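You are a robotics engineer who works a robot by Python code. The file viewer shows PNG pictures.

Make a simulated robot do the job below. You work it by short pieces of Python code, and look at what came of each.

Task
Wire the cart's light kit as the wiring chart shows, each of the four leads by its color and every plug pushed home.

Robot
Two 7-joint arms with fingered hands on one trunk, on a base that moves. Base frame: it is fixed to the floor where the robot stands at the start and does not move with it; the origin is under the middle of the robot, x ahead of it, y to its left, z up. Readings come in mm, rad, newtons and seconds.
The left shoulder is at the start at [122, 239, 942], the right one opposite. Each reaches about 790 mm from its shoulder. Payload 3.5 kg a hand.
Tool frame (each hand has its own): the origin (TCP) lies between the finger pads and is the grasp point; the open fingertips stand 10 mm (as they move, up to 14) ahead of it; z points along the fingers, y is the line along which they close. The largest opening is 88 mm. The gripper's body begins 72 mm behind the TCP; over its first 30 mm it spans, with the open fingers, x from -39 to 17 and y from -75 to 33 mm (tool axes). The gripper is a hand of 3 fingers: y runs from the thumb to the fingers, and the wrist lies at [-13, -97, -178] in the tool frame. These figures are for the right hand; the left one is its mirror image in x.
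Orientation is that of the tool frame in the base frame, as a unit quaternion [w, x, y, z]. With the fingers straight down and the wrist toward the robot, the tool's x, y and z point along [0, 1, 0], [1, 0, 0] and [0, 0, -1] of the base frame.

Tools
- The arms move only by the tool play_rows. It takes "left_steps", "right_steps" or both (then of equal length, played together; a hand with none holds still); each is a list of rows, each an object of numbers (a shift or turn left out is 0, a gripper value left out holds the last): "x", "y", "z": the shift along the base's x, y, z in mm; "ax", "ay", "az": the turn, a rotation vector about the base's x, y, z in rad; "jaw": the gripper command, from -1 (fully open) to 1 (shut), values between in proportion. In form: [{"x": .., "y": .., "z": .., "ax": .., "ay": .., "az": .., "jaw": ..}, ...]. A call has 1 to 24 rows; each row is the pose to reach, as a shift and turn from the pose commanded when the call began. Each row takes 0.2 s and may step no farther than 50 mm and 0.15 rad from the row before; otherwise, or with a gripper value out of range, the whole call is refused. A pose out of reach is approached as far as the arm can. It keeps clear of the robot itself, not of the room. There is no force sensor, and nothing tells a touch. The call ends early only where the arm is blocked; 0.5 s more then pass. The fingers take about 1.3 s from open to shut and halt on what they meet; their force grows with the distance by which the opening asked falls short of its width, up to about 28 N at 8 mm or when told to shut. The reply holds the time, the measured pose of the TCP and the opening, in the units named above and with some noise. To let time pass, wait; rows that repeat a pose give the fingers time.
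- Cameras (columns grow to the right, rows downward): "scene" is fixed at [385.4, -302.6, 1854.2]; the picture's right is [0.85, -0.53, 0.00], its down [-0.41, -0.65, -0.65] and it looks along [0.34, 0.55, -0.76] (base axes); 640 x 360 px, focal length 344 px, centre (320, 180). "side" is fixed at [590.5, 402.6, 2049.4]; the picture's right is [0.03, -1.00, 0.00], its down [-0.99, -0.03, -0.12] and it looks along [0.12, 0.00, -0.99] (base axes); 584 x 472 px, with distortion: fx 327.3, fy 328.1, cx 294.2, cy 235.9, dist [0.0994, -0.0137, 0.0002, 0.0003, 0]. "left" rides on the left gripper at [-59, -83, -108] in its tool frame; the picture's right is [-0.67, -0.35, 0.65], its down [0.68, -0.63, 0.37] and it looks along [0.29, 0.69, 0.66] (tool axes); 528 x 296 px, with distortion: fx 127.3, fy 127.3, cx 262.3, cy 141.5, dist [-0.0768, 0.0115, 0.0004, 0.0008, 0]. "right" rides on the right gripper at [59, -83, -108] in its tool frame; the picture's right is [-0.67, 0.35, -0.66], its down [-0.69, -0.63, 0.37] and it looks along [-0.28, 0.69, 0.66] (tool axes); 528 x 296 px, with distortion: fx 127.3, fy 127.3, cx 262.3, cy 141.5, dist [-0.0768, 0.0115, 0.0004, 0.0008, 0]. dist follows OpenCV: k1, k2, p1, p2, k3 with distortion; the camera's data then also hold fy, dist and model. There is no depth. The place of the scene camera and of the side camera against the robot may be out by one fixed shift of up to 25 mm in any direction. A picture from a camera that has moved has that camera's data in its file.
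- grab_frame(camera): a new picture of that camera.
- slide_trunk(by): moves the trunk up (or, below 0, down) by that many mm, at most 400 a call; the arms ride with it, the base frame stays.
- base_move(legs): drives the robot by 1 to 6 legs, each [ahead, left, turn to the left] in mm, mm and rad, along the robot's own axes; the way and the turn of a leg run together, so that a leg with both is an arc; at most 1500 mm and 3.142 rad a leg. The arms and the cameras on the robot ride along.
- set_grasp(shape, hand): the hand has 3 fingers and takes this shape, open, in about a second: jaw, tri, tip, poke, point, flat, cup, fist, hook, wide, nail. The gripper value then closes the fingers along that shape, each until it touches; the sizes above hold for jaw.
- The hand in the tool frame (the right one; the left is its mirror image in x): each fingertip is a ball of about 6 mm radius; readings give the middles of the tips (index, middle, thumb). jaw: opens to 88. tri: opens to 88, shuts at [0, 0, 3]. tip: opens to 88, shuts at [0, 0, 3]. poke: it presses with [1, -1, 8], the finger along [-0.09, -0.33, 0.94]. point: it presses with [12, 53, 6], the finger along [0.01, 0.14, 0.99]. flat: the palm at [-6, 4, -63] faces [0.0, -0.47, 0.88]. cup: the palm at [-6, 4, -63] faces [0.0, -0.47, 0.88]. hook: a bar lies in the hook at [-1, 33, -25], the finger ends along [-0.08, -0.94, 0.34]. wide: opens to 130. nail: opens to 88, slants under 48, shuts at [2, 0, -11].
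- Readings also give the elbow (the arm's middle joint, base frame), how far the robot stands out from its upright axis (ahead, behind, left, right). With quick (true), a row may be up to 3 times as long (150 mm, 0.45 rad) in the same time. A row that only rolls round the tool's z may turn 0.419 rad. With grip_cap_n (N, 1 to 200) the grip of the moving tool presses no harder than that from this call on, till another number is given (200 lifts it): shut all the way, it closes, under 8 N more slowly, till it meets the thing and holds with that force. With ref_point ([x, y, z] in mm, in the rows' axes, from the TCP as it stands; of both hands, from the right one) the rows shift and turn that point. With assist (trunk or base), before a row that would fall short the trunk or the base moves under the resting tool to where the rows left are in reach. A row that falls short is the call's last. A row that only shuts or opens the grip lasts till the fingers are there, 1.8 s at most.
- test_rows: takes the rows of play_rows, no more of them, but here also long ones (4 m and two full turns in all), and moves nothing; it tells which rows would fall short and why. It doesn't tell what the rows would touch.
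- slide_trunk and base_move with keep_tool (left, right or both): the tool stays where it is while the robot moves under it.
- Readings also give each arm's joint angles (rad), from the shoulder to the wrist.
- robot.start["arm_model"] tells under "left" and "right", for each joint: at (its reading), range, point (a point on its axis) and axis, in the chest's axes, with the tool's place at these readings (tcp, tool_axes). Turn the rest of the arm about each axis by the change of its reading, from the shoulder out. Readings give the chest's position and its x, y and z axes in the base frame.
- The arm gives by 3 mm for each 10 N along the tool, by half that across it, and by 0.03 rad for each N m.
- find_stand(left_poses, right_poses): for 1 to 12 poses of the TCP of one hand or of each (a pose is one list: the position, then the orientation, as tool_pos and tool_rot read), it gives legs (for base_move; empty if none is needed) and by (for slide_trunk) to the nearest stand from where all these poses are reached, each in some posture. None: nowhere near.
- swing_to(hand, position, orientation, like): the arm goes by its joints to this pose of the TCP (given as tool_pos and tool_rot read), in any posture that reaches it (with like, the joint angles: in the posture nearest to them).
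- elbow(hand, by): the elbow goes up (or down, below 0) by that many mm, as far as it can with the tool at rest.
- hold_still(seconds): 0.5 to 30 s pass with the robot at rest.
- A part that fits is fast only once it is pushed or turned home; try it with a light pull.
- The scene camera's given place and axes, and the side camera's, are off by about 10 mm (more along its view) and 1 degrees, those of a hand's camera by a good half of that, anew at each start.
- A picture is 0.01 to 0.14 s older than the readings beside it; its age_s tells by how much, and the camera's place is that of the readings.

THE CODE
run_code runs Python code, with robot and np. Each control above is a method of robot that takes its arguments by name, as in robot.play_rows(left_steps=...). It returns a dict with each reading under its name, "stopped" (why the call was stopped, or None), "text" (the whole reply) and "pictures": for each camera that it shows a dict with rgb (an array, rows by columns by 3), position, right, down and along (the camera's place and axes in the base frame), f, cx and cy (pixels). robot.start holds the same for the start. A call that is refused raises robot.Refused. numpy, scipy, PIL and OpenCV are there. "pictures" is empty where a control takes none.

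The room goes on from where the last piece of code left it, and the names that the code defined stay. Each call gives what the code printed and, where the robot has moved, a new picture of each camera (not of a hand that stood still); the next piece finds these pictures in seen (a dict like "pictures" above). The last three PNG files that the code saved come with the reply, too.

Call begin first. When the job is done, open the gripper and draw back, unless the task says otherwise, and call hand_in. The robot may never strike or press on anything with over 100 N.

Request:
begin()

```text
The code runs in /workdir/runs/start0.
time: 0.0
left_tool_pos: [352.2, 392.4, 1072.2]
left_tool_rot: [0.0, 0.708, 0.707, 0.0]
left_grip_width: 87.9
left_shape: jaw
left_fingertips: [[-4.7, 48.5, 1.8], [8.9, 49.4, 2.7], [0.2, -50.1, 1.1]]
left_joint angles: [-0.717, 1.696, 2.234, 1.963, 2.871, -2.447, 1.531]
left_elbow: [123.4, 527.3, 1027.9]
right_tool_pos: [405.0, 2.7, 1104.9]
right_tool_rot: [0.0, 0.707, 0.707, 0.0]
right_grip_width: 87.5
right_shape: jaw
right_fingertips: [[4.7, 48.8, 2.1], [-8.5, 50.4, 2.9], [0.3, -49.9, 0.8]]
right_joint angles: [2.967, 0.897, -1.368, 1.775, -1.946, 2.162, -2.363]
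right_elbow: [310.4, -291.0, 1214.2]
trunk travel left (down, up): [-50.0, 405.0]
robot x, y, heading: [-1.1, -2.2, -0.003]
stands out: [469.0, 247.0, 599.0, 345.0]
chest position: [100.0, 1.4, 948.1]
chest axes: [[0.9085, -0.0006, -0.418], [0.0, 1.0, -0.0014], [0.418, 0.0013, 0.9084]]
at 0 s; pictures: scene, right, left, side
```

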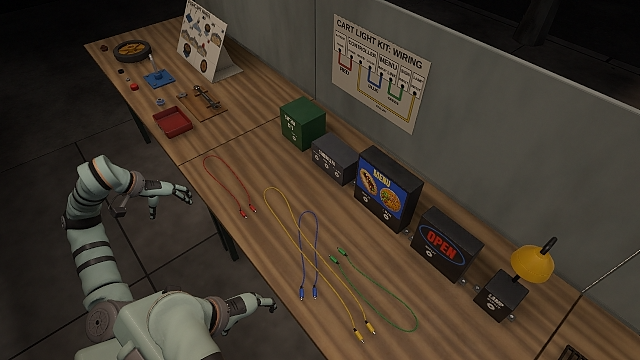

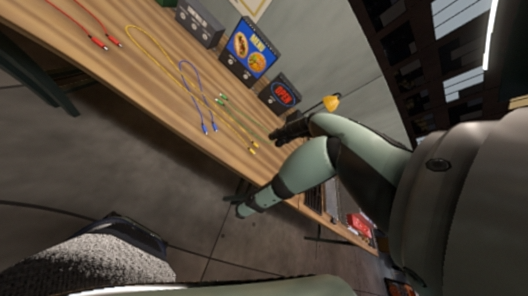

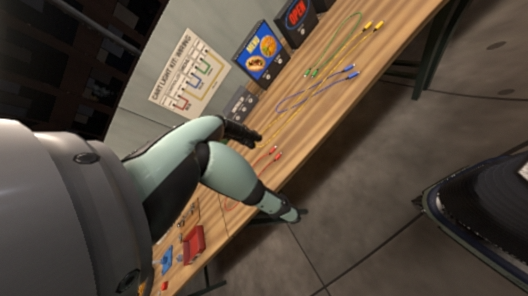

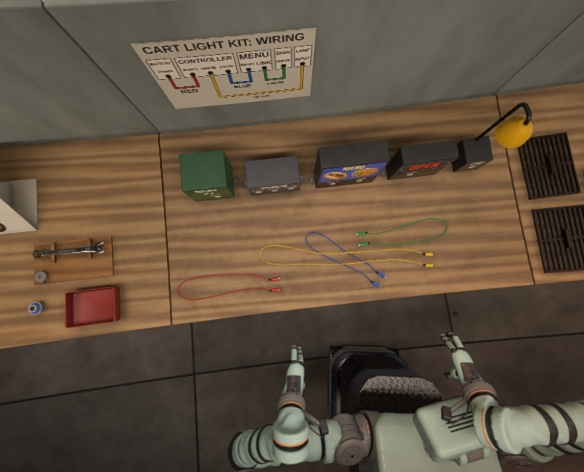

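```python
import cv2, json
from PIL import Image
print(robot.start.keys())
for k,v in robot.start['pictures'].items():
    print(k,{a:(b if a!='rgb' else b.shape) for a,b in v.items()})
print(robot.start['arm_model'])
def crop(img,box,s,name):
    x0,y0,x1,y1=box
    im=cv2.resize(img[y0:y1,x0:x1],None,fx=s,fy=s,interpolation=cv2.INTER_CUBIC)
    Image.fromarray(im).save(name)
P=robot.start['pictures']
crop(P['side']['rgb'],(120,15,330,120),6,'a.png')
crop(P['scene']['rgb'],(320,5,440,145),7,'b.png')
crop(P['scene']['rgb'],(260,80,570,340),4,'c.png')
```

```text
dict_keys(['stopped', 'text', 'time', 'left_tool_pos', 'left_tool_rot', 'left_grip_width', 'left_shape', 'left_fingertips', 'left_joint angles', 'left_elbow', 'right_tool_pos', 'right_tool_rot', 'right_grip_width', 'right_shape', 'right_fingertips', 'right_joint angles', 'right_elbow', 'trunk travel left (down, up)', 'robot x, y, heading', 'stands out', 'chest position', 'chest axes', 'pictures', 'arm_model'])
scene {'position': array([ 385.4, -302.6, 1854.2]), 'right': array([ 0.8471, -0.5314,  0.    ]), 'down': array([-0.4051, -0.6458, -0.6472]), 'along': array([ 0.3439,  0.5483, -0.7623]), 'f': 344.3, 'cx': 320.0, 'cy': 180.0, 'age_s': 0.043, 'rgb': (360, 640, 3)}
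right {'position': array([ 322. ,   60.5, 1213.6]), 'right': array([ 0.3505, -0.6692,  0.6552]), 'down': array([-0.6291, -0.6865, -0.3647]), 'along': array([ 0.6938, -0.2844, -0.6616]), 'f': 127.3, 'cx': 262.3, 'cy': 141.5, 'fy': 127.3, 'dist': array([-0.0768,  0.0115,  0.0004,  0.0008,  0.    ]), 'model': 'radial', 'age_s': 0.033, 'rgb': (296, 528, 3)}
left {'position': array([ 269. ,  334.5, 1179.3]), 'right': array([-0.35  , -0.6699, -0.6548]), 'down': array([-0.6287,  0.6862, -0.3659]), 'along': array([ 0.6944,  0.2836, -0.6613]), 'f': 127.3, 'cx': 262.3, 'cy': 141.5, 'fy': 127.3, 'dist': array([-0.0768,  0.0115,  0.0004,  0.0008,  0.    ]), 'model': 'radial', 'age_s': 0.041, 'rgb': (296, 528, 3)}
side {'position': array([ 590.5,  402.6, 2049.4]), 'right': array([ 0.0311, -0.9995,  0.    ]), 'down': array([-0.992 , -0.0309, -0.1226]), 'along': array([ 0.1225,  0.0038, -0.9925]), 'f': 327.3, 'cx': 294.2, 'cy': 235.9, 'fy': 328.1, 'dist': array([ 0.0994, -0.0137,  0.0002,  0.0003,  0.    ]), 'model': 'radial', 'age_s': 0.048, 'rgb': (472, 584, 3)}
{'left': {'at': [-0.71768, 1.69594, 2.2342, 1.96297, 2.87072, -2.44713, 1.53013], 'range': [[-1.15192, 2.96706], [-0.40143, 2.56563], [-2.56563, 2.56563], [0.03491, 2.51327], [-2.86234, 2.86234], [-2.86234, 2.86234], [-3.00197, 3.00197]], 'point': [[36.0, 171.7, 0.3], [22.9, 237.6, 5.0], [12.4, 326.1, 20.1], [-10.7, 527.8, 83.7], [-5.7, 504.1, 176.5], [10.6, 402.2, 341.2], [59.1, 402.2, 315.3]], 'axis': [[0.0017, -0.955, -0.2968], [0.7556, 0.1956, -0.6252], [0.1156, -0.9792, -0.1667], [0.9924, 0.1211, -0.0231], [-0.0837, 0.5246, -0.8472], [-0.8489, -0.0339, -0.5275], [-0.882, -0.001, 0.4713]], 'slides': [False, False, False, False, False, False, False], 'tcp': [173.3, 389.7, 220.6], 'tool_axes': [[0.0001, 1.0, 0.0023], [0.9072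, -0.001, 0.4208], [0.4208, 0.0021, -0.9072]]}, 'right': {'at': [2.96636, 0.8964, -1.36747, 1.77465, -1.94639, 2.16194, -2.3637], 'range': [[-1.15192, 2.96706], [-0.40143, 2.56563], [-2.56563, 2.56563], [0.03491, 2.51327], [-2.86234, 2.86234], [-2.86234, 2.86234], [-3.00197, 3.00197]], 'point': [[36.2, -174.3, -0.2], [39.6, -230.1, 37.5], [52.3, -256.9, 122.9], [79.0, -292.3, 331.0], [70.4, -205.1, 370.0], [45.0, -13.7, 392.3], [93.4, -13.5, 366.4]], 'axis': [[-0.0005, -0.9557, 0.2943], [0.9853, -0.0507, -0.163], [0.1409, -0.297, 0.9444], [-0.9845, -0.1428, 0.102], [-0.1309, 0.9847, 0.1149], [0.1532, 0.6183, -0.7709], [0.8815, 0.0019, -0.4721]], 'slides': [False, False, False, False, False, False, False], 'tcp': [207.5, -0.6, 271.7], 'tool_axes': [[-0.0014, 1.0, 0.0014], [0.9076, 0.0007, 0.4199], [0.4199, 0.0019, -0.9076]]}}
at 0 s; pictures: a.png, b.png, c.png
```

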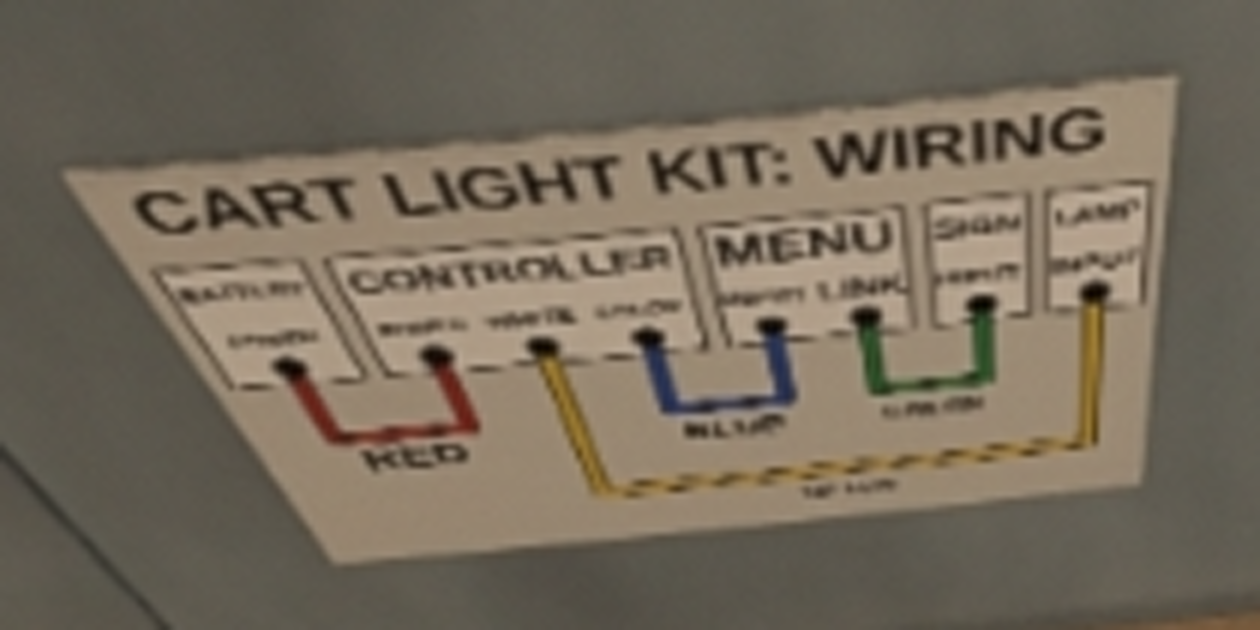

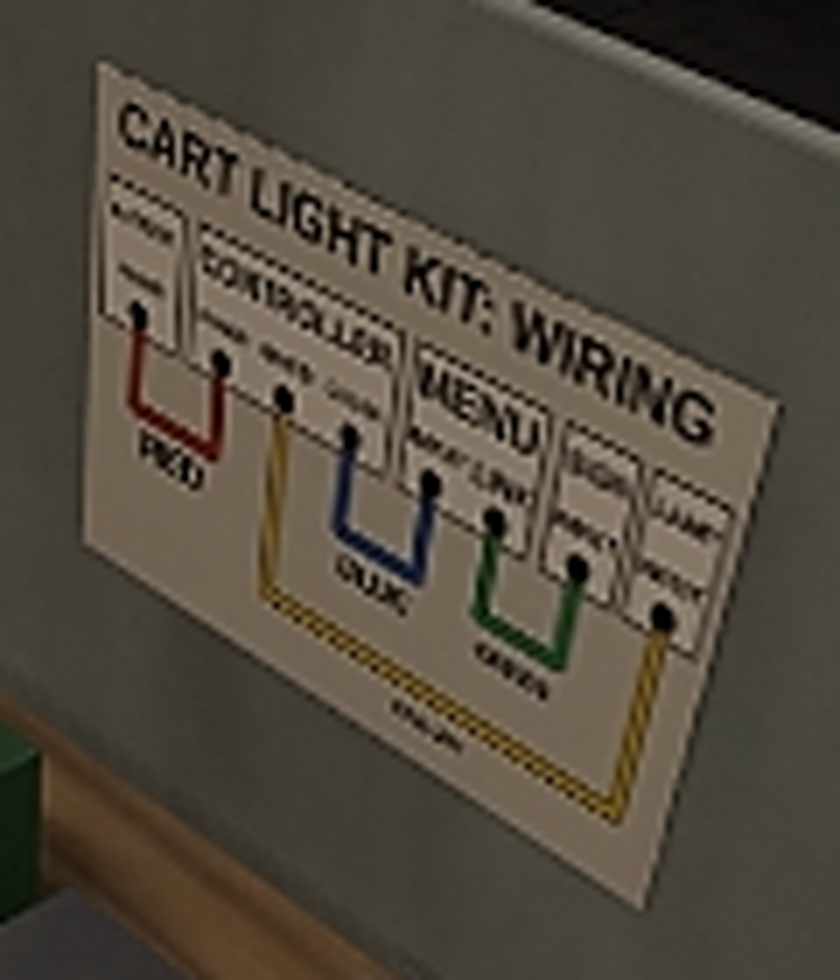

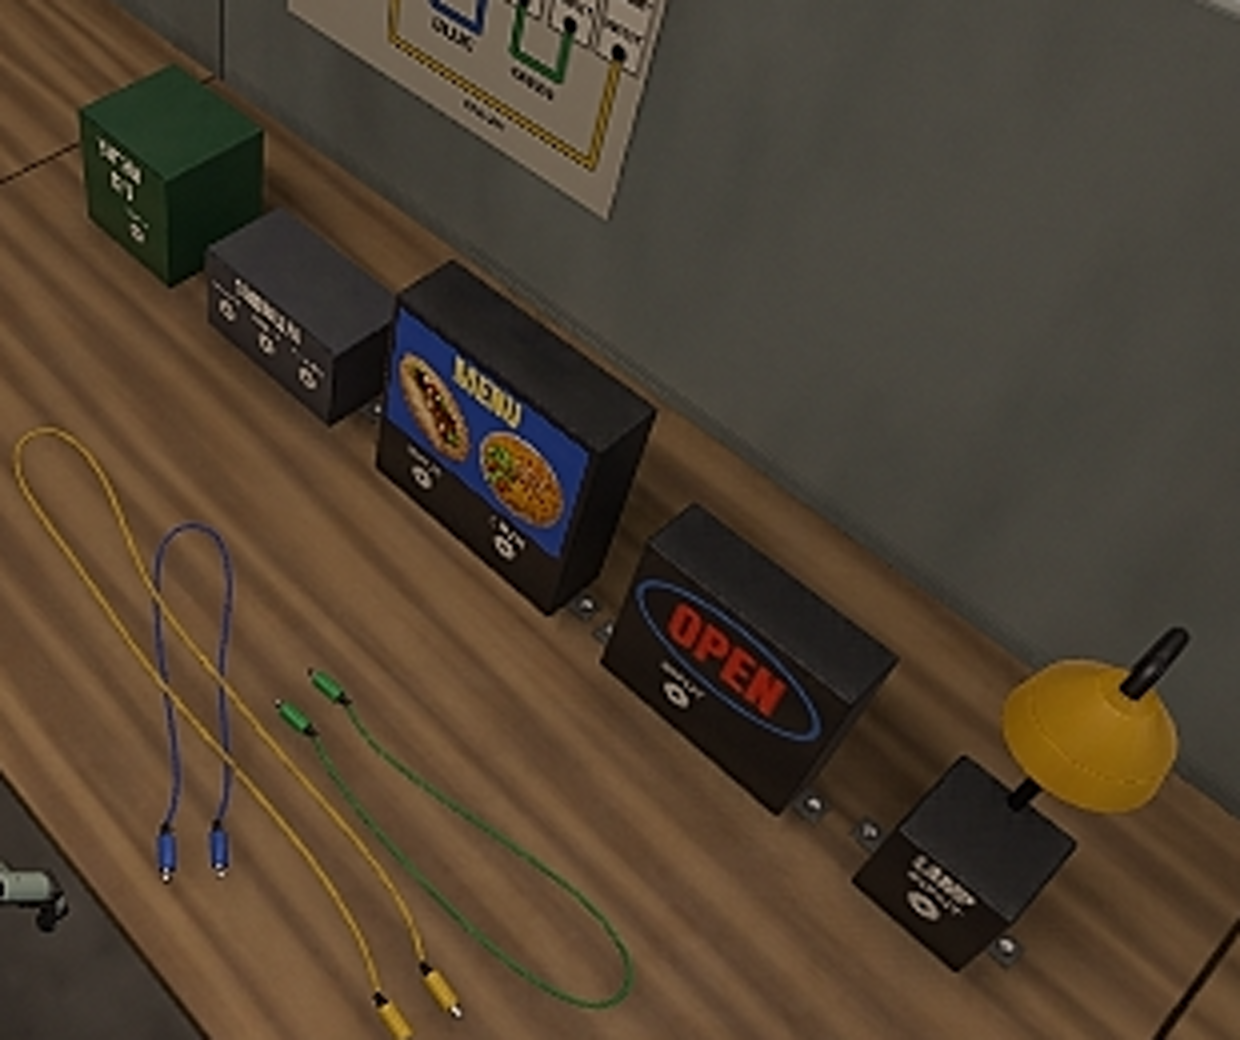

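```python
from scipy.spatial.transform import Rotation as Rot
def camR(c): return np.array([c['right'],c['down'],c['along']],float)
def camK(c): return np.array([[c['f'],0,c['cx']],[0,c.get('fy',c['f']),c['cy']],[0,0,1.]])
def camD(c): return np.array(c.get('dist',np.zeros(5)),float)
def ray(c,uv):
    p=cv2.undistortPointsIter(np.array([[uv]],float),camK(c),camD(c),None,None,(cv2.TERM_CRITERIA_COUNT|cv2.TERM_CRITERIA_EPS,100,1e-9))[0,0]
    d=camR(c).T@np.array([p[0],p[1],1.]); return np.array(c['position'],float),d/np.linalg.norm(d)
def proj(c,X):
    X=np.atleast_2d(np.array(X,float)); Y=(X-c['position'])@camR(c).T
    uv=cv2.projectPoints(Y,np.zeros(3),np.zeros(3),camK(c),camD(c))[0][:,0]
    return uv if len(uv)>1 else uv[0]
def onz(c,uv,z):
    o,d=ray(c,uv); return o+d*(z-o[2])/d[2]
def tri(obs):
    A=np.zeros((3,3));b=np.zeros(3);rs=[]
    for c,uv in obs:
        o,d=ray(c,uv);M=np.eye(3)-np.outer(d,d);A+=M;b+=M@o;rs.append((o,M))
    X=np.linalg.solve(A,b); return X,[float(np.linalg.norm(M@(X-o))) for o,M in rs]
def gcrop(img,box,s,name,step=10,gamma=1.0):
    x0,y0,x1,y1=box
    im=cv2.resize(img[y0:y1,x0:x1],None,fx=s,fy=s,interpolation=cv2.INTER_CUBIC)
    if gamma!=1: im=(255*(im/255.)**gamma).astype(np.uint8)
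    im=np.ascontiguousarray(im)
    for x in range((x0+step-1)//step*step,x1,step):
        X=int((x-x0+0.5)*s); cv2.line(im,(X,0),(X,8),(255,255,255),1); cv2.putText(im,str(x),(X-12,20),0,0.38,(255,255,0),1)
    for y in range((y0+step-1)//step*step,y1,step):
        Y=int((y-y0+0.5)*s); cv2.line(im,(0,Y),(8,Y),(255,255,255),1); cv2.putText(im,str(y),(10,Y+4),0,0.38,(255,255,0),1)
    if name: Image.fromarray(im).save(name)
    return im
np.set_printoptions(precision=2,suppress=True,linewidth=160)
gcrop(P['side']['rgb'],(165,135,355,310),6,'a.png',gamma=.8)
gcrop(P['side']['rgb'],(330,110,540,310),6,'b.png',gamma=.8)
gcrop(P['scene']['rgb'],(190,140,440,355),5,'c.png',gamma=.8)
```

```text
at 0 s; pictures: a.png, b.png, c.png
```

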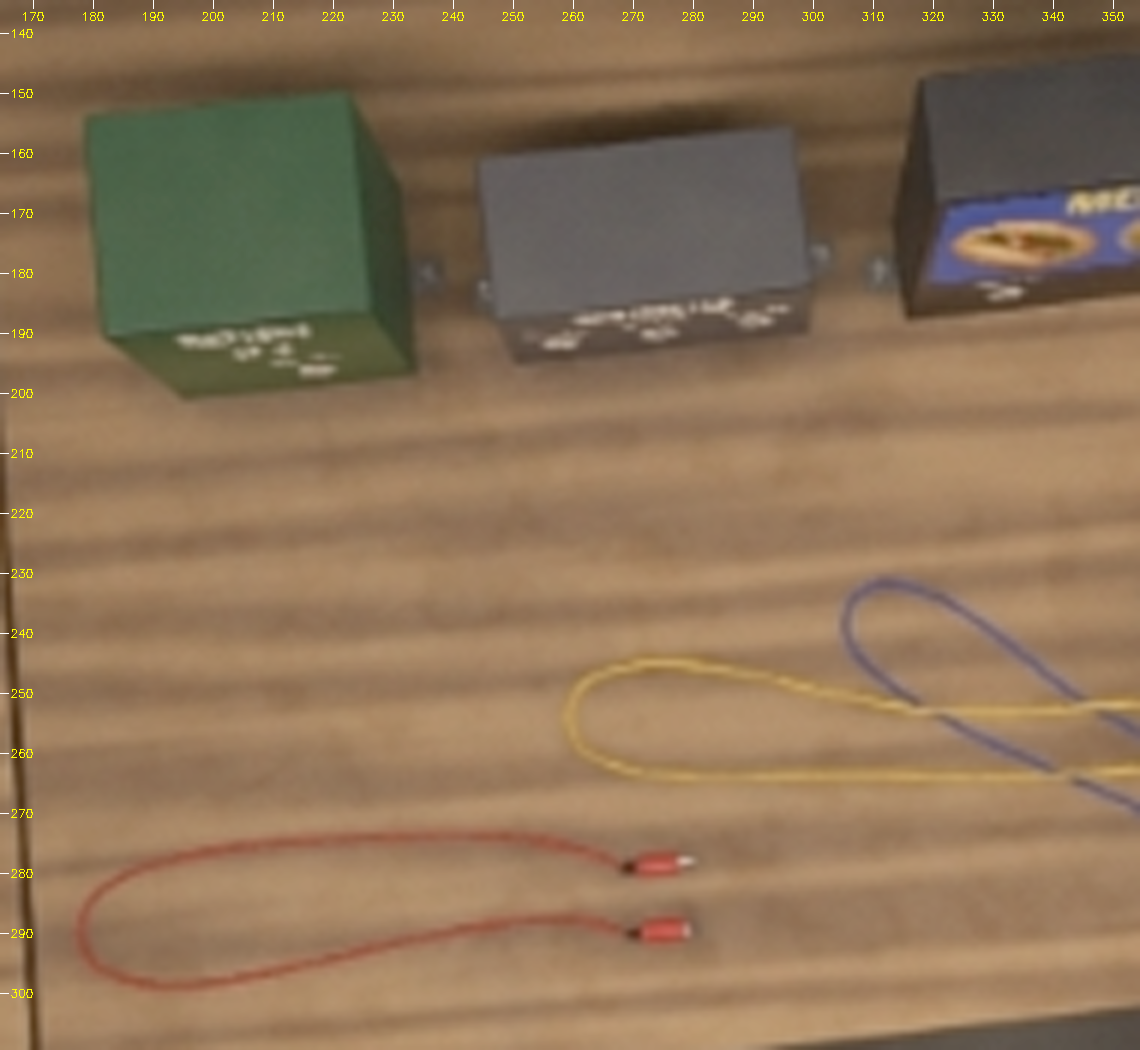

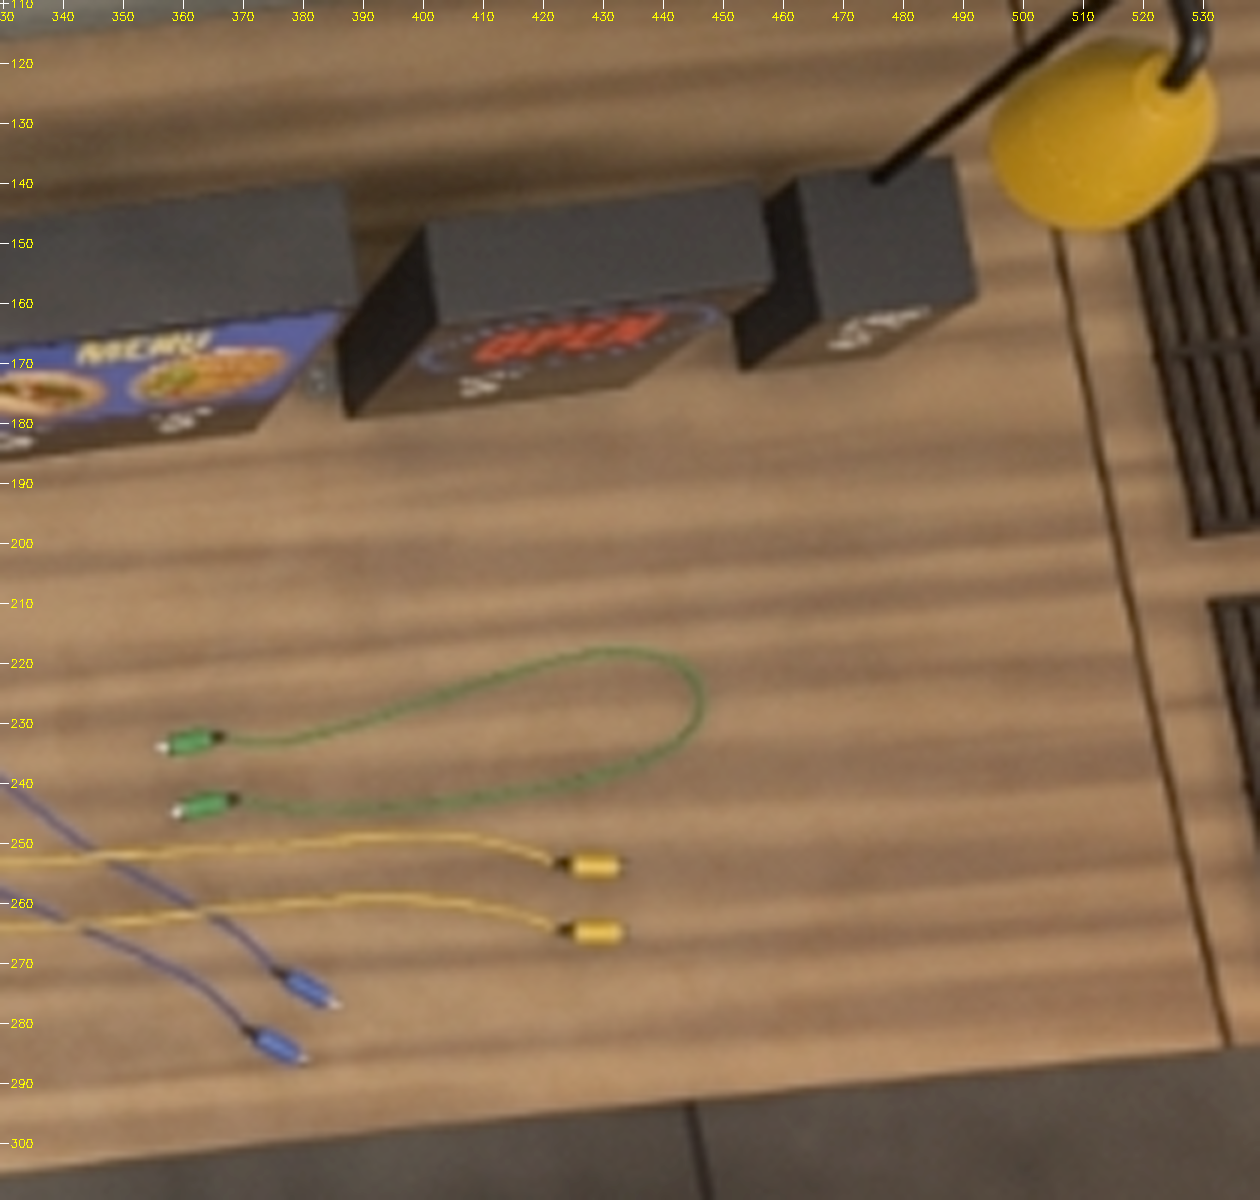

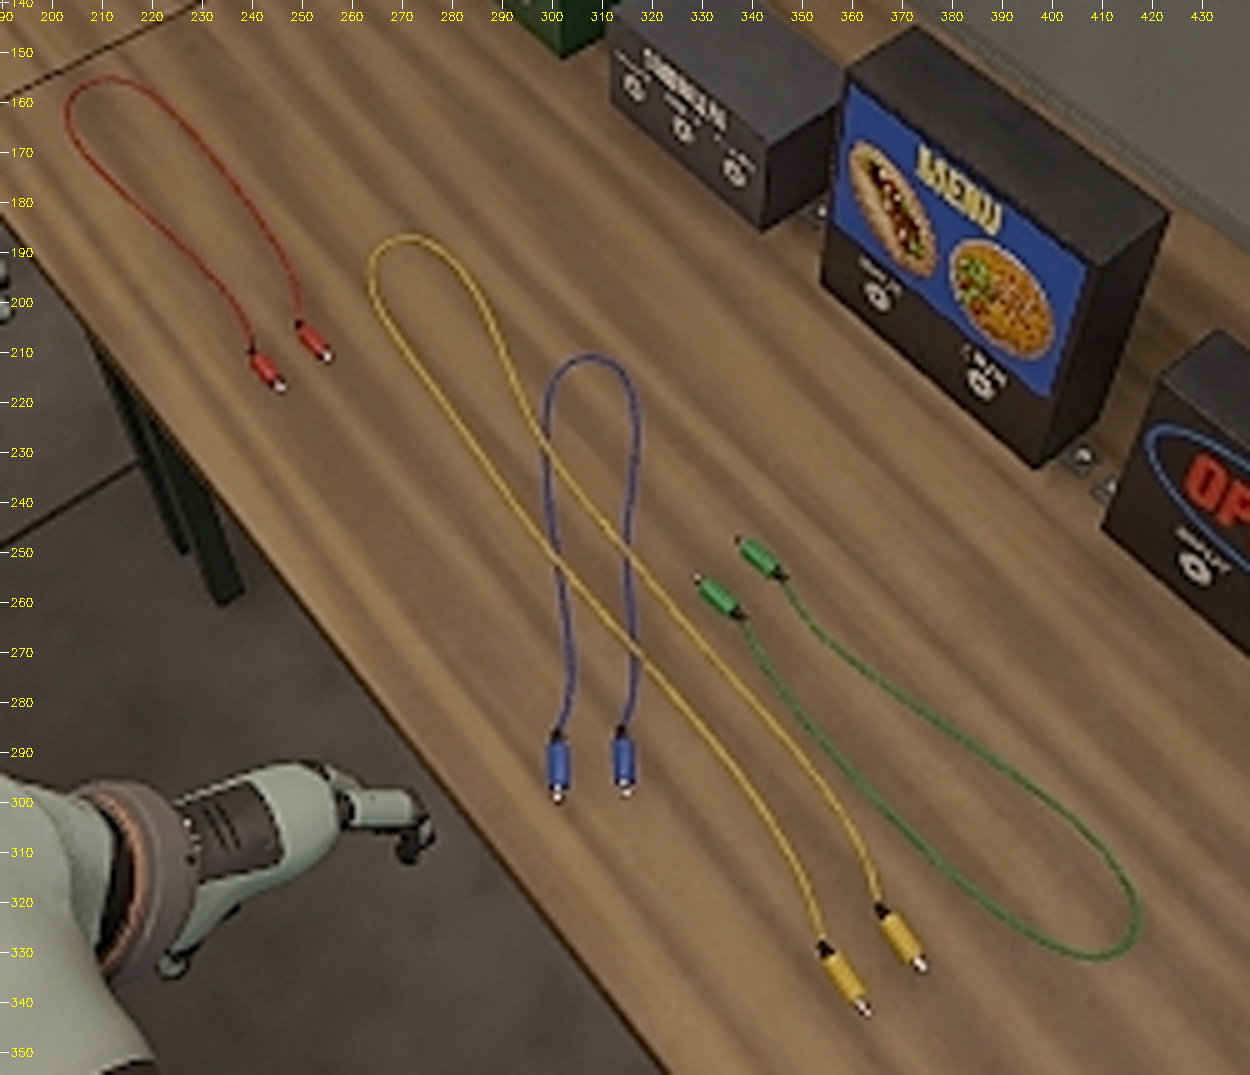

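```python
S=P['side'];C=P['scene']
def a_(x,y): return (165+x/6-.5,135+y/6-.5)
def b_(x,y): return (330+x/6-.5,110+y/6-.5)
def c_(x,y): return (190+x/5-.5,140+y/5-.5)
def d_(x,y): return (260+x/4-.5,80+y/4-.5)
pts={'red1':(a_(657,865),c_(313,340)),'red2':(a_(663,931),c_(265,368)),
'gr1':(b_(190,742),c_(759,556)),'gr2':(b_(205,805),c_(718,596)),
'ye1':(b_(596,866),c_(901,938)),'ye2':(b_(599,932),c_(845,980)),
'bl1':(b_(308,988),c_(623,760)),'bl2':(b_(277,1046),c_(558,766)),
'bat':(a_(317,369),d_(137,232)),'c1':(a_(560,343),c_(634,87)),'c2':(a_(658,333),c_(683,128)),'c3':(a_(757,322),c_(735,172)),
'm1':(a_(1003,293),c_(878,296)),'m2':(b_(177,424),c_(980,386)),'sign':(b_(478,388),c_(1195,568)),'lamp':(b_(848,342),d_(924,906)),
'batBR':(a_(416,372),d_(171,287)),'batTR':(a_(370,311),d_(167,180)),'ctlBR':(a_(808,333),c_(762,232)),'ctlTR':(a_(812,281),c_(764,146)),
'menuBL':(a_(908,320),c_(821,284)),'menuBR':(b_(256,431),c_(1035,468)),'menuTR':(b_(360,302),c_(1098,266)),'signBL':(b_(347,418),c_(1101,527)),
'signBR':(b_(628,386),d_(778,815)),'lampBL':(b_(740,371),d_(852,880)),'lampBR':(b_(880,360),d_(957,972)),'lampTR':(b_(977,297),d_(1010,922))}
X0={}
for k,(s,c) in pts.items():
    X,r=tri([(S,s),(C,c)]);X0[k]=X;print(k,X,np.round(r,1))
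for uv in [(0,348),(170,324),(533,283)]: print(onz(S,uv,np.mean([X0['batBR'][2],X0['lampBL'][2]])))
```

```text
red1 [576.77 479.85 794.09] [3.3 3.3]
red2 [535.69 474.42 795.22] [3.7 3.7]
gr1 [760.74 150.81 791.88] [3.8 3.8]
gr2 [720.42 140.87 791.01] [3.9 3.9]
ye1 [ 689.81 -103.15  789.43] [4. 4.]
ye2 [ 648.13 -104.46  788.15] [4.4 4.4]
bl1 [606.18  76.7  792.53] [4.4 4.4]
bl2 [569.46  95.76 791.13] [4.4 4.4]
bat [883.1  704.23 826.2 ] [1.6 1.6]
c1 [905.28 551.99 825.4 ] [1.8 1.8]
c2 [913.47 489.75 827.44] [1.6 1.6]
c3 [922.27 427.03 828.45] [1.7 1.7]
m1 [947.08 270.66 823.12] [1.9 1.9]
m2 [961.82 166.78 821.85] [2.7 2.7]
sign [990.8  -22.85 819.84] [1.9 1.9]
lamp [1026.81 -252.15  814.26] [1.1 1.1]
batBR [893.68 650.94 781.17] [2.2 2.2]
batTR [892.92 648.53 935.61] [0.6 0.6]
ctlBR [928.21 394.05 783.55] [1.7 1.7]
ctlTR [928.69 394.57 887.67] [5.5 5.5]
menuBL [939.83 328.24 779.55] [1.9 1.9]
menuBR [970.71 107.59 783.55] [2. 2.]
menuTR [ 971.12  108.42 1018.36] [2.6 2.6]
signBL [981.98  47.43 778.25] [2.4 2.4]
signBR [1010.3  -135.7   773.02] [0.7 0.7]
lampBL [1020.51 -205.86  773.48] [1.5 1.5]
lampBR [1032.82 -296.82  769.63] [1. 1.]
lampTR [1034.45 -295.22  871.77] [1.5 1.5]
[ 319.27 1429.93  777.33]
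[404.06 858.9  777.33]
[ 600.91 -475.53  777.33]
at 0 s; pictures: none, as the robot has not moved
```

```python
import time
A=0.146
U=np.array([np.cos(A),np.sin(A),0]);V=np.array([-np.sin(A),np.cos(A),0]);Z=np.array([0,0,1.])
def uvz(X): X=np.array(X,float); return np.array([X@U,X@V,X[2]])
def xyz(u,v,z): return u*U+v*V+z*Z
for k in X0: print(k,uvz(X0[k]))
for z in (100,200,300,400,500): print(z,onz(S,(335,346),z),onz(S,(400,350),z),onz(S,(395,377),z+200))
def q2R(q): return Rot.from_quat([q[1],q[2],q[3],q[0]]).as_matrix()
def R2q(R):
    q=Rot.from_matrix(R).as_quat(); return [float(q[3]),float(q[0]),float(q[1]),float(q[2])]
def graspR(hand,th,t):
    p=np.array([np.cos(th),np.sin(th),0]); z=-np.cos(t)*Z+np.sin(t)*p; x=np.cos(t)*p+np.sin(t)*Z
    if hand=='right': x=-x
    return np.column_stack([x,np.cross(z,x),z])
def pose(p,R): return [float(a) for a in p]+R2q(R)
for k in ['bat','c1','c3','m1','lamp']:
    r=robot.find_stand(right_poses=[pose(X0[k]-20*U,graspR('right',A,0.45)),pose(X0[k]-80*U,graspR('right',A,0.45))]); print(k,r['text'])
for i in range(3):
    r=robot.grab_frame(camera='right'); print(r['text'] if i==0 else (r.get('right_tool_pos'),r.get('right_tool_rot'),r['pictures']['right']['position'],r['pictures']['right']['along']))
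gcrop(P['side']['rgb'],(220,320,584,472),3,'a.png',step=20,gamma=.6)
gcrop(P['left']['rgb'],(0,0,528,296),2.5,'b.png',step=20,gamma=.7)
gcrop(P['right']['rgb'],(0,0,528,296),2.5,'c.png',step=20,gamma=.7)
```

```text
red1 [640.44 390.83 794.09]
red2 [599.01 391.44 795.22]
gr1 [774.59  38.53 791.88]
gr2 [733.25  34.56 791.01]
ye1 [ 667.46 -202.41  789.43]
ye2 [ 626.04 -197.64  788.15]
bl1 [610.89 -12.3  792.53]
bl2 [577.33  11.9  791.13]
bat [976.15 568.27 826.2 ]
c1 [975.96 414.42 825.4 ]
c2 [975.   351.65 827.44]
c3 [974.58 288.31 828.45]
m1 [976.38 130.   823.12]
m2 [975.85  25.08 821.85]
sign [ 976.93 -166.75  819.84]
lamp [ 979.2  -398.85  814.26]
batBR [978.87 514.   781.17]
batTR [977.77 511.72 935.61]
ctlBR [975.66 254.82 783.55]
ctlTR [976.21 255.27 887.67]
menuBL [977.58 188.02 779.55]
menuBR [976.04 -34.77 783.55]
menuTR [ 976.57  -34.01 1018.36]
signBL [978.44 -95.94 778.25]
signBR [ 979.81 -281.24  773.02]
lampBL [ 979.71 -352.14  773.48]
lampBR [ 978.65 -443.92  769.63]
lampTR [ 980.5  -442.57  871.77]
100 [208.5  158.31 100.  ] [ 203.27 -206.3   100.  ] [ 114.57 -115.49  300.  ]
200 [228.1  170.84 200.  ] [ 223.14 -175.07  200.  ] [141.77 -85.88 400.  ]
300 [247.69 183.37 300.  ] [ 243.   -143.83  300.  ] [168.98 -56.26 500.  ]
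400 [267.29 195.9  400.  ] [ 262.86 -112.6   400.  ] [196.18 -26.65 600.  ]
500 [286.89 208.43 500.  ] [282.73 -81.36 500.  ] [223.39   2.97 700.  ]
bat legs: [[225.0, 525.0, 0.0], [0.0, 0.0, 0.262]]
by: 0.0
c1 legs: [[300.0, 300.0, 0.0], [0.0, 0.0, 0.262]]
by: 0.0
c3 legs: [[300.0, 300.0, 0.0]]
by: 0.0
m1 legs: [[300.0, 225.0, 0.0]]
by: 0.0
lamp legs: [[375.0, -150.0, 0.0]]
by: 0.0
taken
(None, None, array([ 322. ,   60.5, 1213.6]), array([ 0.69, -0.28, -0.66]))
(None, None, array([ 322. ,   60.5, 1213.6]), array([ 0.69, -0.28, -0.66]))
at 0 s; pictures: scene, side, a.png, b.png, c.png
```

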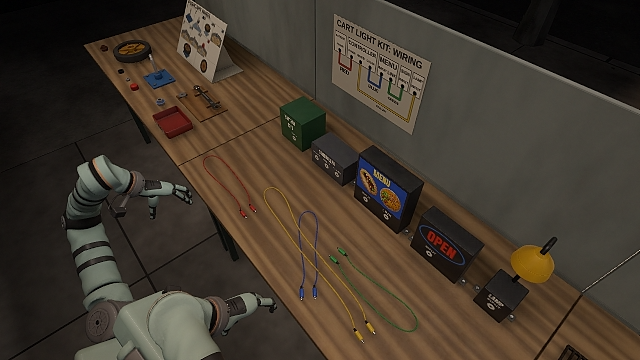

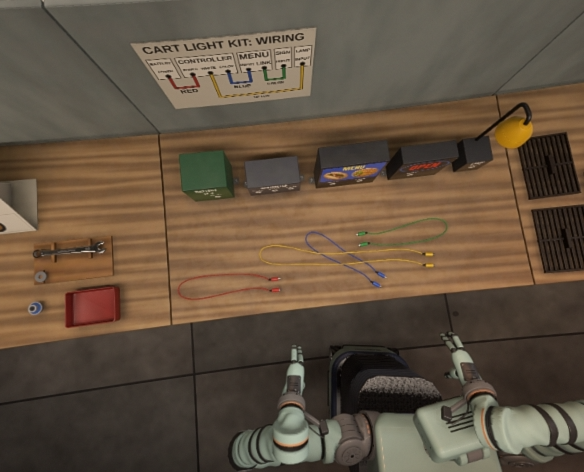

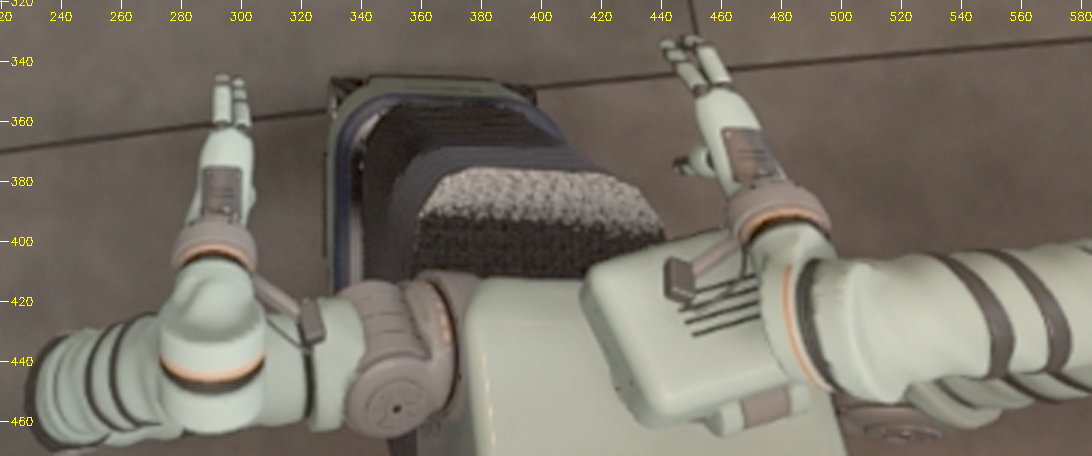

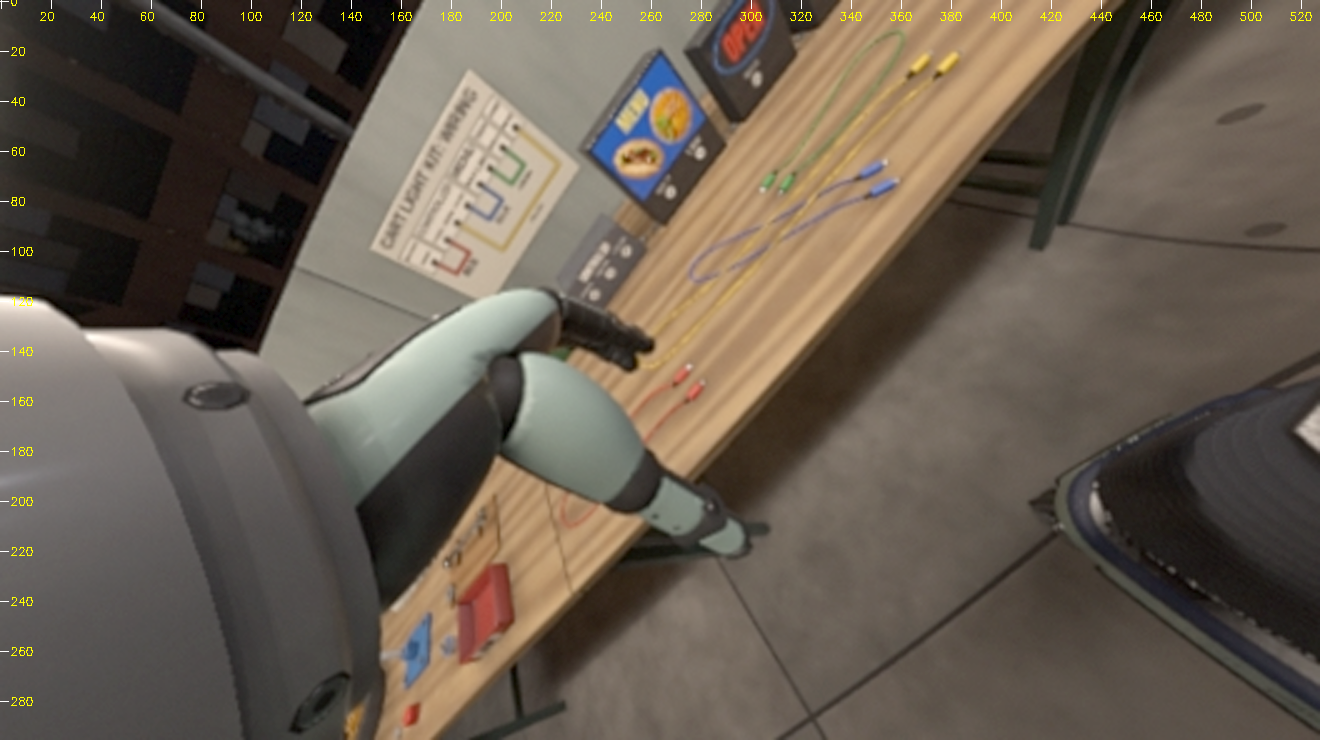

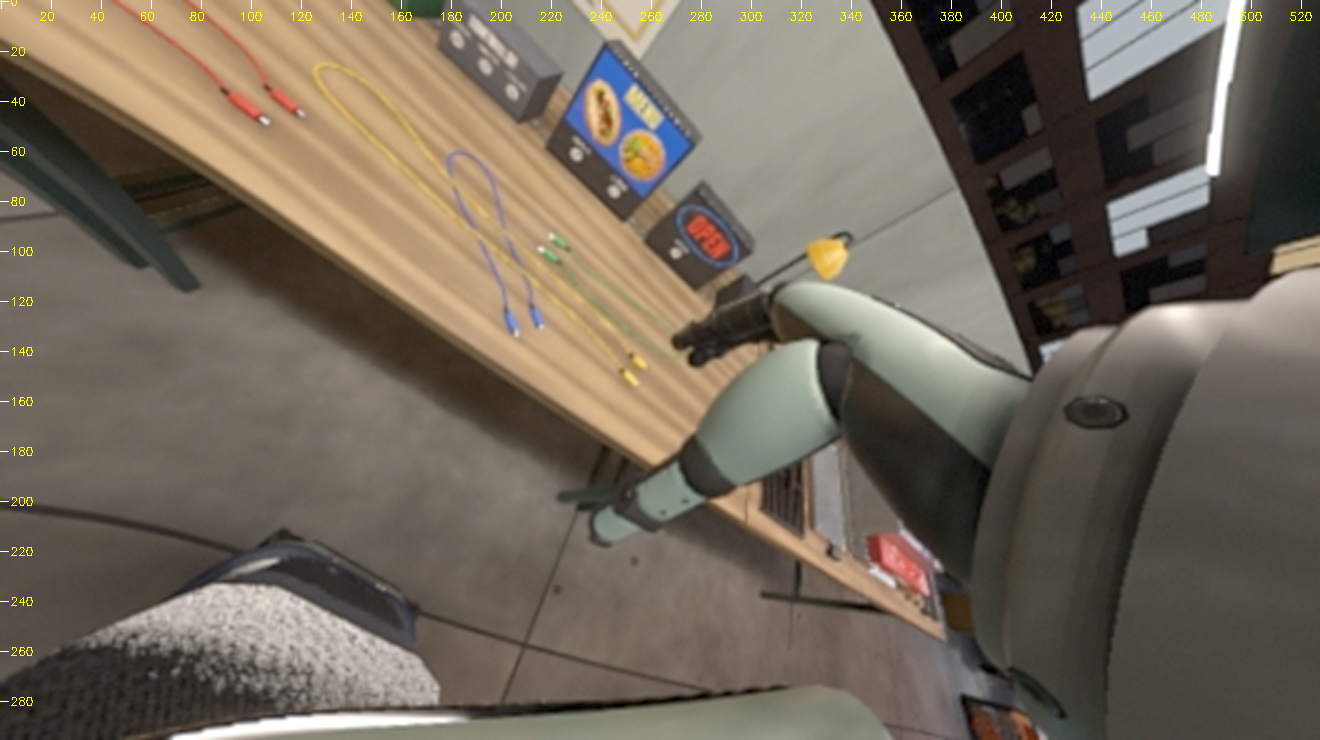

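```python
AM=robot.start['arm_model']
def fk(hand,q,full=False):
    m=AM[hand];R=np.eye(3);t=np.zeros(3);pts=[];axs=[]
    for i in range(7):
        p=np.array(m['point'][i]);a=np.array(m['axis'][i]);a=a/np.linalg.norm(a)
        pts.append(R@p+t);axs.append(R@a)
        Ri=Rot.from_rotvec(a*(q[i]-m['at'][i])).as_matrix()
        t=R@(p-Ri@p)+t;R=R@Ri
    T=np.array(m['tool_axes']).T; u_,s_,v_=np.linalg.svd(T);T=u_@v_
    if full: return R@np.array(m['tcp'])+t,R@T,np.array(pts),np.array(axs)
    return R@np.array(m['tcp'])+t,R@T
ST=dict(robot.start)
def chest(st=None):
    st=st or ST
    return np.array(st['chest position'],float),np.array(st['chest axes'],float).T
def upd(r):
    for k,v in r.items():
        if k not in('pictures',): ST[k]=v
    if r.get('stopped'): print('STOPPED',r['stopped'])
    return r
cp,cR=chest()
for h in('left','right'):
    p,R=fk(h,ST[h+'_joint angles']);print(cR@p+cp,ST[h+'_tool_pos'],R2q(cR@R))
r=upd(robot.slide_trunk(by=100));print(r['text'])
r=upd(robot.hold_still(seconds=0.5));print(r['text'])
r=upd(robot.hold_still(seconds=0.5));print(r['text'])
```

```text
[ 349.61  391.15 1075.58] [352.2, 392.4, 1072.2] [0.0012437196869143612, 0.7073750228053266, 0.7068364335155722, 0.001134251951792284]
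[ 402.03    0.84 1108.26] [405.0, 2.7, 1104.9] [0.00047709000641796653, 0.7071981853814792, 0.707014387464917, 0.0010746608196369359]
time: 1.8
left_tool_pos: [354.8, 392.6, 1169.9]
left_tool_rot: [-0.003, 0.708, 0.707, -0.001]
left_grip_width: 87.9
left_shape: jaw
left_fingertips: [[-4.7, 48.5, 1.8], [8.9, 49.4, 2.7], [0.2, -50.1, 1.1]]
left_joint angles: [-0.578, 1.772, 1.758, 1.943, 2.62, -2.203, 1.333]
left_elbow: [92.1, 525.7, 1153.0]
right_tool_pos: [407.7, 3.3, 1203.1]
right_tool_rot: [-0.001, 0.707, 0.707, 0.0]
right_grip_width: 87.6
right_shape: jaw
right_fingertips: [[4.7, 48.8, 2.1], [-8.5, 50.4, 2.9], [0.3, -49.9, 0.8]]
right_joint angles: [2.761, 0.887, -1.494, 1.754, -1.852, 1.915, -2.316]
right_elbow: [261.0, -292.9, 1335.4]
trunk travel left (down, up): [-150.0, 305.0]
robot x, y, heading: [-1.1, -2.2, -0.003]
stands out: [471.0, 234.0, 598.0, 343.0]
chest position: [47.7, 1.1, 1063.9]
chest axes: [[0.9684, -0.0004, -0.2495], [0.0, 1.0, -0.0014], [0.2495, 0.0014, 0.9684]]
time: 2.3
left_tool_pos: [352.3, 392.4, 1172.3]
left_tool_rot: [0.0, 0.708, 0.706, -0.001]
left_grip_width: 87.9
left_shape: jaw
left_fingertips: [[-4.7, 48.5, 1.8], [8.9, 49.4, 2.7], [0.2, -50.1, 1.1]]
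left_joint angles: [-0.576, 1.768, 1.759, 1.944, 2.621, -2.201, 1.333]
left_elbow: [91.3, 530.0, 1150.2]
right_tool_pos: [405.1, 2.8, 1203.7]
right_tool_rot: [-0.001, 0.707, 0.707, 0.0]
right_grip_width: 87.6
right_shape: jaw
right_fingertips: [[4.7, 48.8, 2.1], [-8.5, 50.4, 2.9], [0.3, -49.9, 0.8]]
right_joint angles: [2.763, 0.887, -1.494, 1.752, -1.85, 1.916, -2.318]
right_elbow: [262.9, -294.1, 1335.6]
trunk travel left (down, up): [-150.0, 305.0]
robot x, y, heading: [-1.1, -2.2, -0.003]
stands out: [469.0, 235.0, 598.0, 343.0]
chest position: [47.1, 1.5, 1064.0]
chest axes: [[0.9687, -0.0004, -0.2481], [0.0, 1.0, -0.0014], [0.2481, 0.0014, 0.9687]]
time: 2.8
left_tool_pos: [352.1, 392.5, 1172.5]
left_tool_rot: [0.0, 0.708, 0.706, -0.001]
left_grip_width: 87.9
left_shape: jaw
left_fingertips: [[-4.7, 48.5, 1.8], [8.9, 49.4, 2.7], [0.2, -50.1, 1.1]]
left_joint angles: [-0.576, 1.768, 1.761, 1.944, 2.623, -2.201, 1.335]
left_elbow: [91.3, 530.0, 1150.2]
right_tool_pos: [404.8, 2.9, 1203.9]
right_tool_rot: [0.0, 0.707, 0.707, 0.0]
right_grip_width: 87.6
right_shape: jaw
right_fingertips: [[4.7, 48.8, 2.1], [-8.5, 50.4, 2.9], [0.3, -49.9, 0.8]]
right_joint angles: [2.763, 0.887, -1.494, 1.752, -1.85, 1.918, -2.318]
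right_elbow: [260.7, -289.2, 1336.2]
trunk travel left (down, up): [-150.0, 305.0]
robot x, y, heading: [-1.1, -2.2, -0.003]
stands out: [469.0, 235.0, 598.0, 343.0]
chest position: [47.1, 1.5, 1064.0]
chest axes: [[0.9687, -0.0004, -0.248], [0.0, 1.0, -0.0014], [0.248, 0.0014, 0.9687]]
at 3 s; pictures: scene, right, left, side
```

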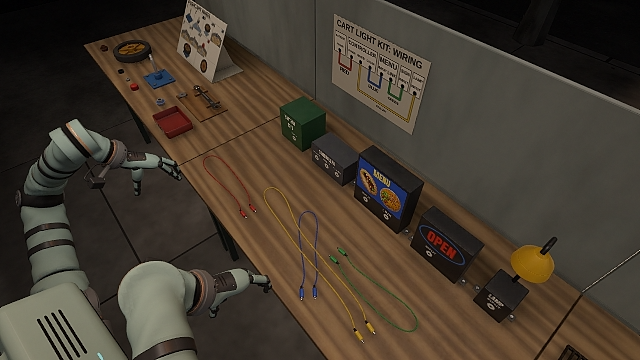

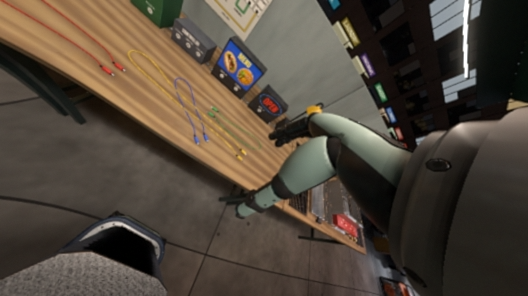

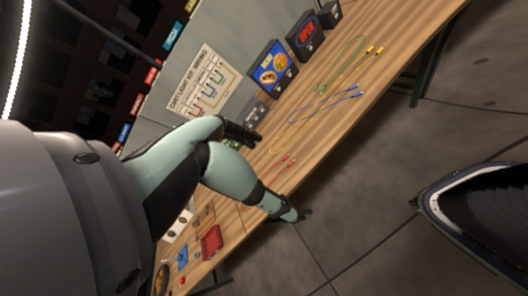

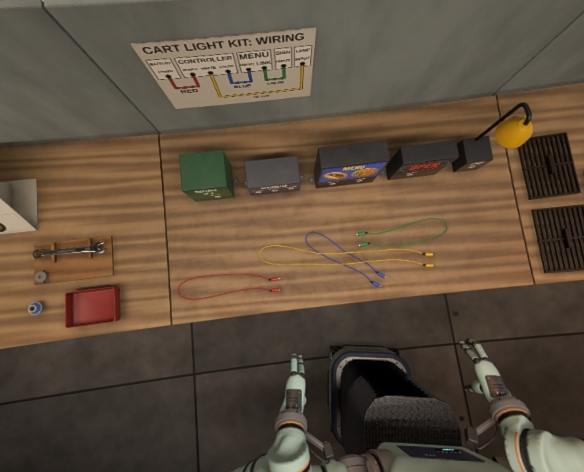

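```python
from scipy.optimize import least_squares
LIM={h:np.array(AM[h]['range']) for h in('left','right')}
def ik1(hand,pc,Rc,q0,it=60):
    q=np.array(q0,float);lo,hi=LIM[hand].T
    for _ in range(it):
        p,R,pts,axs=fk(hand,q,True)
        e=np.r_[(pc-p)/300,Rot.from_matrix(Rc@R.T).as_rotvec()]
        if np.linalg.norm(e)<1e-3: return q,True
        J=np.vstack([np.cross(axs,p-pts).T/300,axs.T])
        dq=J.T@np.linalg.solve(J@J.T+0.003*np.eye(6),e)
        dq*=min(1,0.5/np.abs(dq).max())
        q=np.clip(q+dq,lo,hi)
    return q,False
def chest_at(bu,bv,hd,lift=0):
    cx=100-0.53*lift;cz=948+1.16*lift;b=0.431-0.0018*lift
    Rz=Rot.from_euler('z',A+hd).as_matrix()
    return xyz(bu,bv,0)+Rz@np.array([cx,0,cz]),Rz@Rot.from_euler('y',b).as_matrix()
rng=np.random.default_rng(0)
def iks(hand,p,R,ch,n=40):
    cp,cR=ch;pc=cR.T@(p-cp);Rc=cR.T@R;out=[]
    for i in range(n):
        q,ok=ik1(hand,pc,Rc,rng.uniform(*LIM[hand].T))
        if ok:
            _,_,pts,_=fk(hand,q,True);W=pts@cR.T+cp
            out.append((float(min((q-LIM[hand][:,0]).min(),(LIM[hand][:,1]-q).min())),q,uvz(W[3]),uvz(W[5])))
    return sorted(out,key=lambda a:-a[0])
t0=time.time()
for bu in(260,300):
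  for dv in (100,250):
    ch=chest_at(bu,dv,0)
    for nm,p,R in [('ins',xyz(958,0,823),graspR('right',A,0.45)),('pick',xyz(630,0,788),graspR('right',A-1.7,0.45))]:
        s=iks('right',p,R,ch,30);print(bu,dv,nm,len(s))
        for a in s[:4]: print('   ',round(a[0],2),a[1],a[2],a[3])
print(time.time()-t0)
```

```text
260 100 ins 18
    0.79 [ 1.56  0.87 -0.67  1.45 -2.07  1.42  1.81] [ 685.01 -270.08  889.91] [891.96 -96.9  988.44]
    0.68 [ 1.4   0.32  0.08  1.44  1.59 -2.18 -0.4 ] [ 684.45 -151.94  797.73] [892.   -96.76 988.56]
    0.51 [ 2.37  1.02 -2.05  1.46 -0.72  0.61  1.64] [ 668.52 -255.44 1074.77] [891.99 -96.88 988.44]
    0.48 [ 1.43  0.16  0.28  1.45  1.49 -2.38 -0.41] [ 681.11 -107.16  793.67] [891.91 -96.78 988.58]
260 100 pick 8
    0.03 [ 2.83  0.51 -1.95  2.48  2.17 -1.67  2.79] [ 623.4   -83.43 1176.99] [542.34  77.84 953.48]
    0.03 [ 2.79  0.53 -1.92  2.48 -2.02  1.73 -1.38] [ 631.64  -88.93 1169.81] [542.4   77.74 953.5 ]
    0.03 [ 2.7   0.56 -1.85  2.49  2.22 -1.87  2.89] [ 649.77 -100.67 1151.31] [542.38  77.83 953.47]
    0.02 [ 2.25  0.61 -1.5   2.49 -2.77  2.72 -2.01] [ 710.27 -139.27 1038.71] [542.34  77.74 953.61]
260 250 ins 19
    1.12 [ 1.84  1.34 -1.32  1.4  -1.23  1.09  1.43] [ 625.03 -203.04  988.83] [891.98 -96.87 988.45]
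    1.09 [ 1.45  1.17 -0.62  1.38 -1.77  1.45  1.46] [ 634.17 -195.81  909.19] [891.97 -96.87 988.45]
    1.09 [ 1.45  1.17 -0.62  1.38 -1.77  1.45  1.46] [ 634.03 -195.94  909.07] [891.76 -96.88 988.4 ]
    0.83 [ 1.36  1.04 -0.37  1.38 -2.03  1.64  1.4 ] [ 641.25 -179.8   874.83] [891.75 -96.88 988.45]
260 250 pick 0
300 100 ins 13
    0.86 [ 1.35  0.64 -0.25  1.65  1.76 -1.86 -0.29] [ 713.27 -237.66  813.2 ] [891.99 -96.76 988.55]
    0.85 [ 1.33  0.54 -0.14  1.65  1.74 -2.01 -0.26] [ 712.86 -213.8   796.61] [891.77 -96.89 988.6 ]
    0.84 [ 1.58  1.02 -0.8   1.67  1.9  -1.29 -0.42] [ 708.6  -303.88  910.93] [891.89 -96.74 988.59]
    0.84 [ 1.65  1.07 -0.92  1.67  1.93 -1.19 -0.45] [ 707.03 -308.79  930.11] [891.88 -96.78 988.57]
300 100 pick 0
300 250 ins 17
    0.92 [ 1.29  1.22 -0.46  1.59 -1.83  1.47  1.56] [ 648.55 -216.77  893.84] [891.88 -96.88 988.44]
    0.9 [ 1.81  1.46 -1.31  1.61 -1.24  1.02  1.54] [ 635.48 -226.15  995.18] [891.97 -96.92 988.44]
    0.9 [ 2.05  1.47 -1.65  1.61 -1.05  0.91  1.48] [ 634.58 -219.15 1024.99] [891.94 -96.84 988.45]
    0.9 [ 2.03  1.48 -1.62  1.61 -1.07  0.92  1.48] [ 634.58 -219.93 1022.48] [891.92 -96.87 988.44]
300 250 pick 0
8.045117616653442
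at 3 s; pictures: none, as the robot has not moved
```

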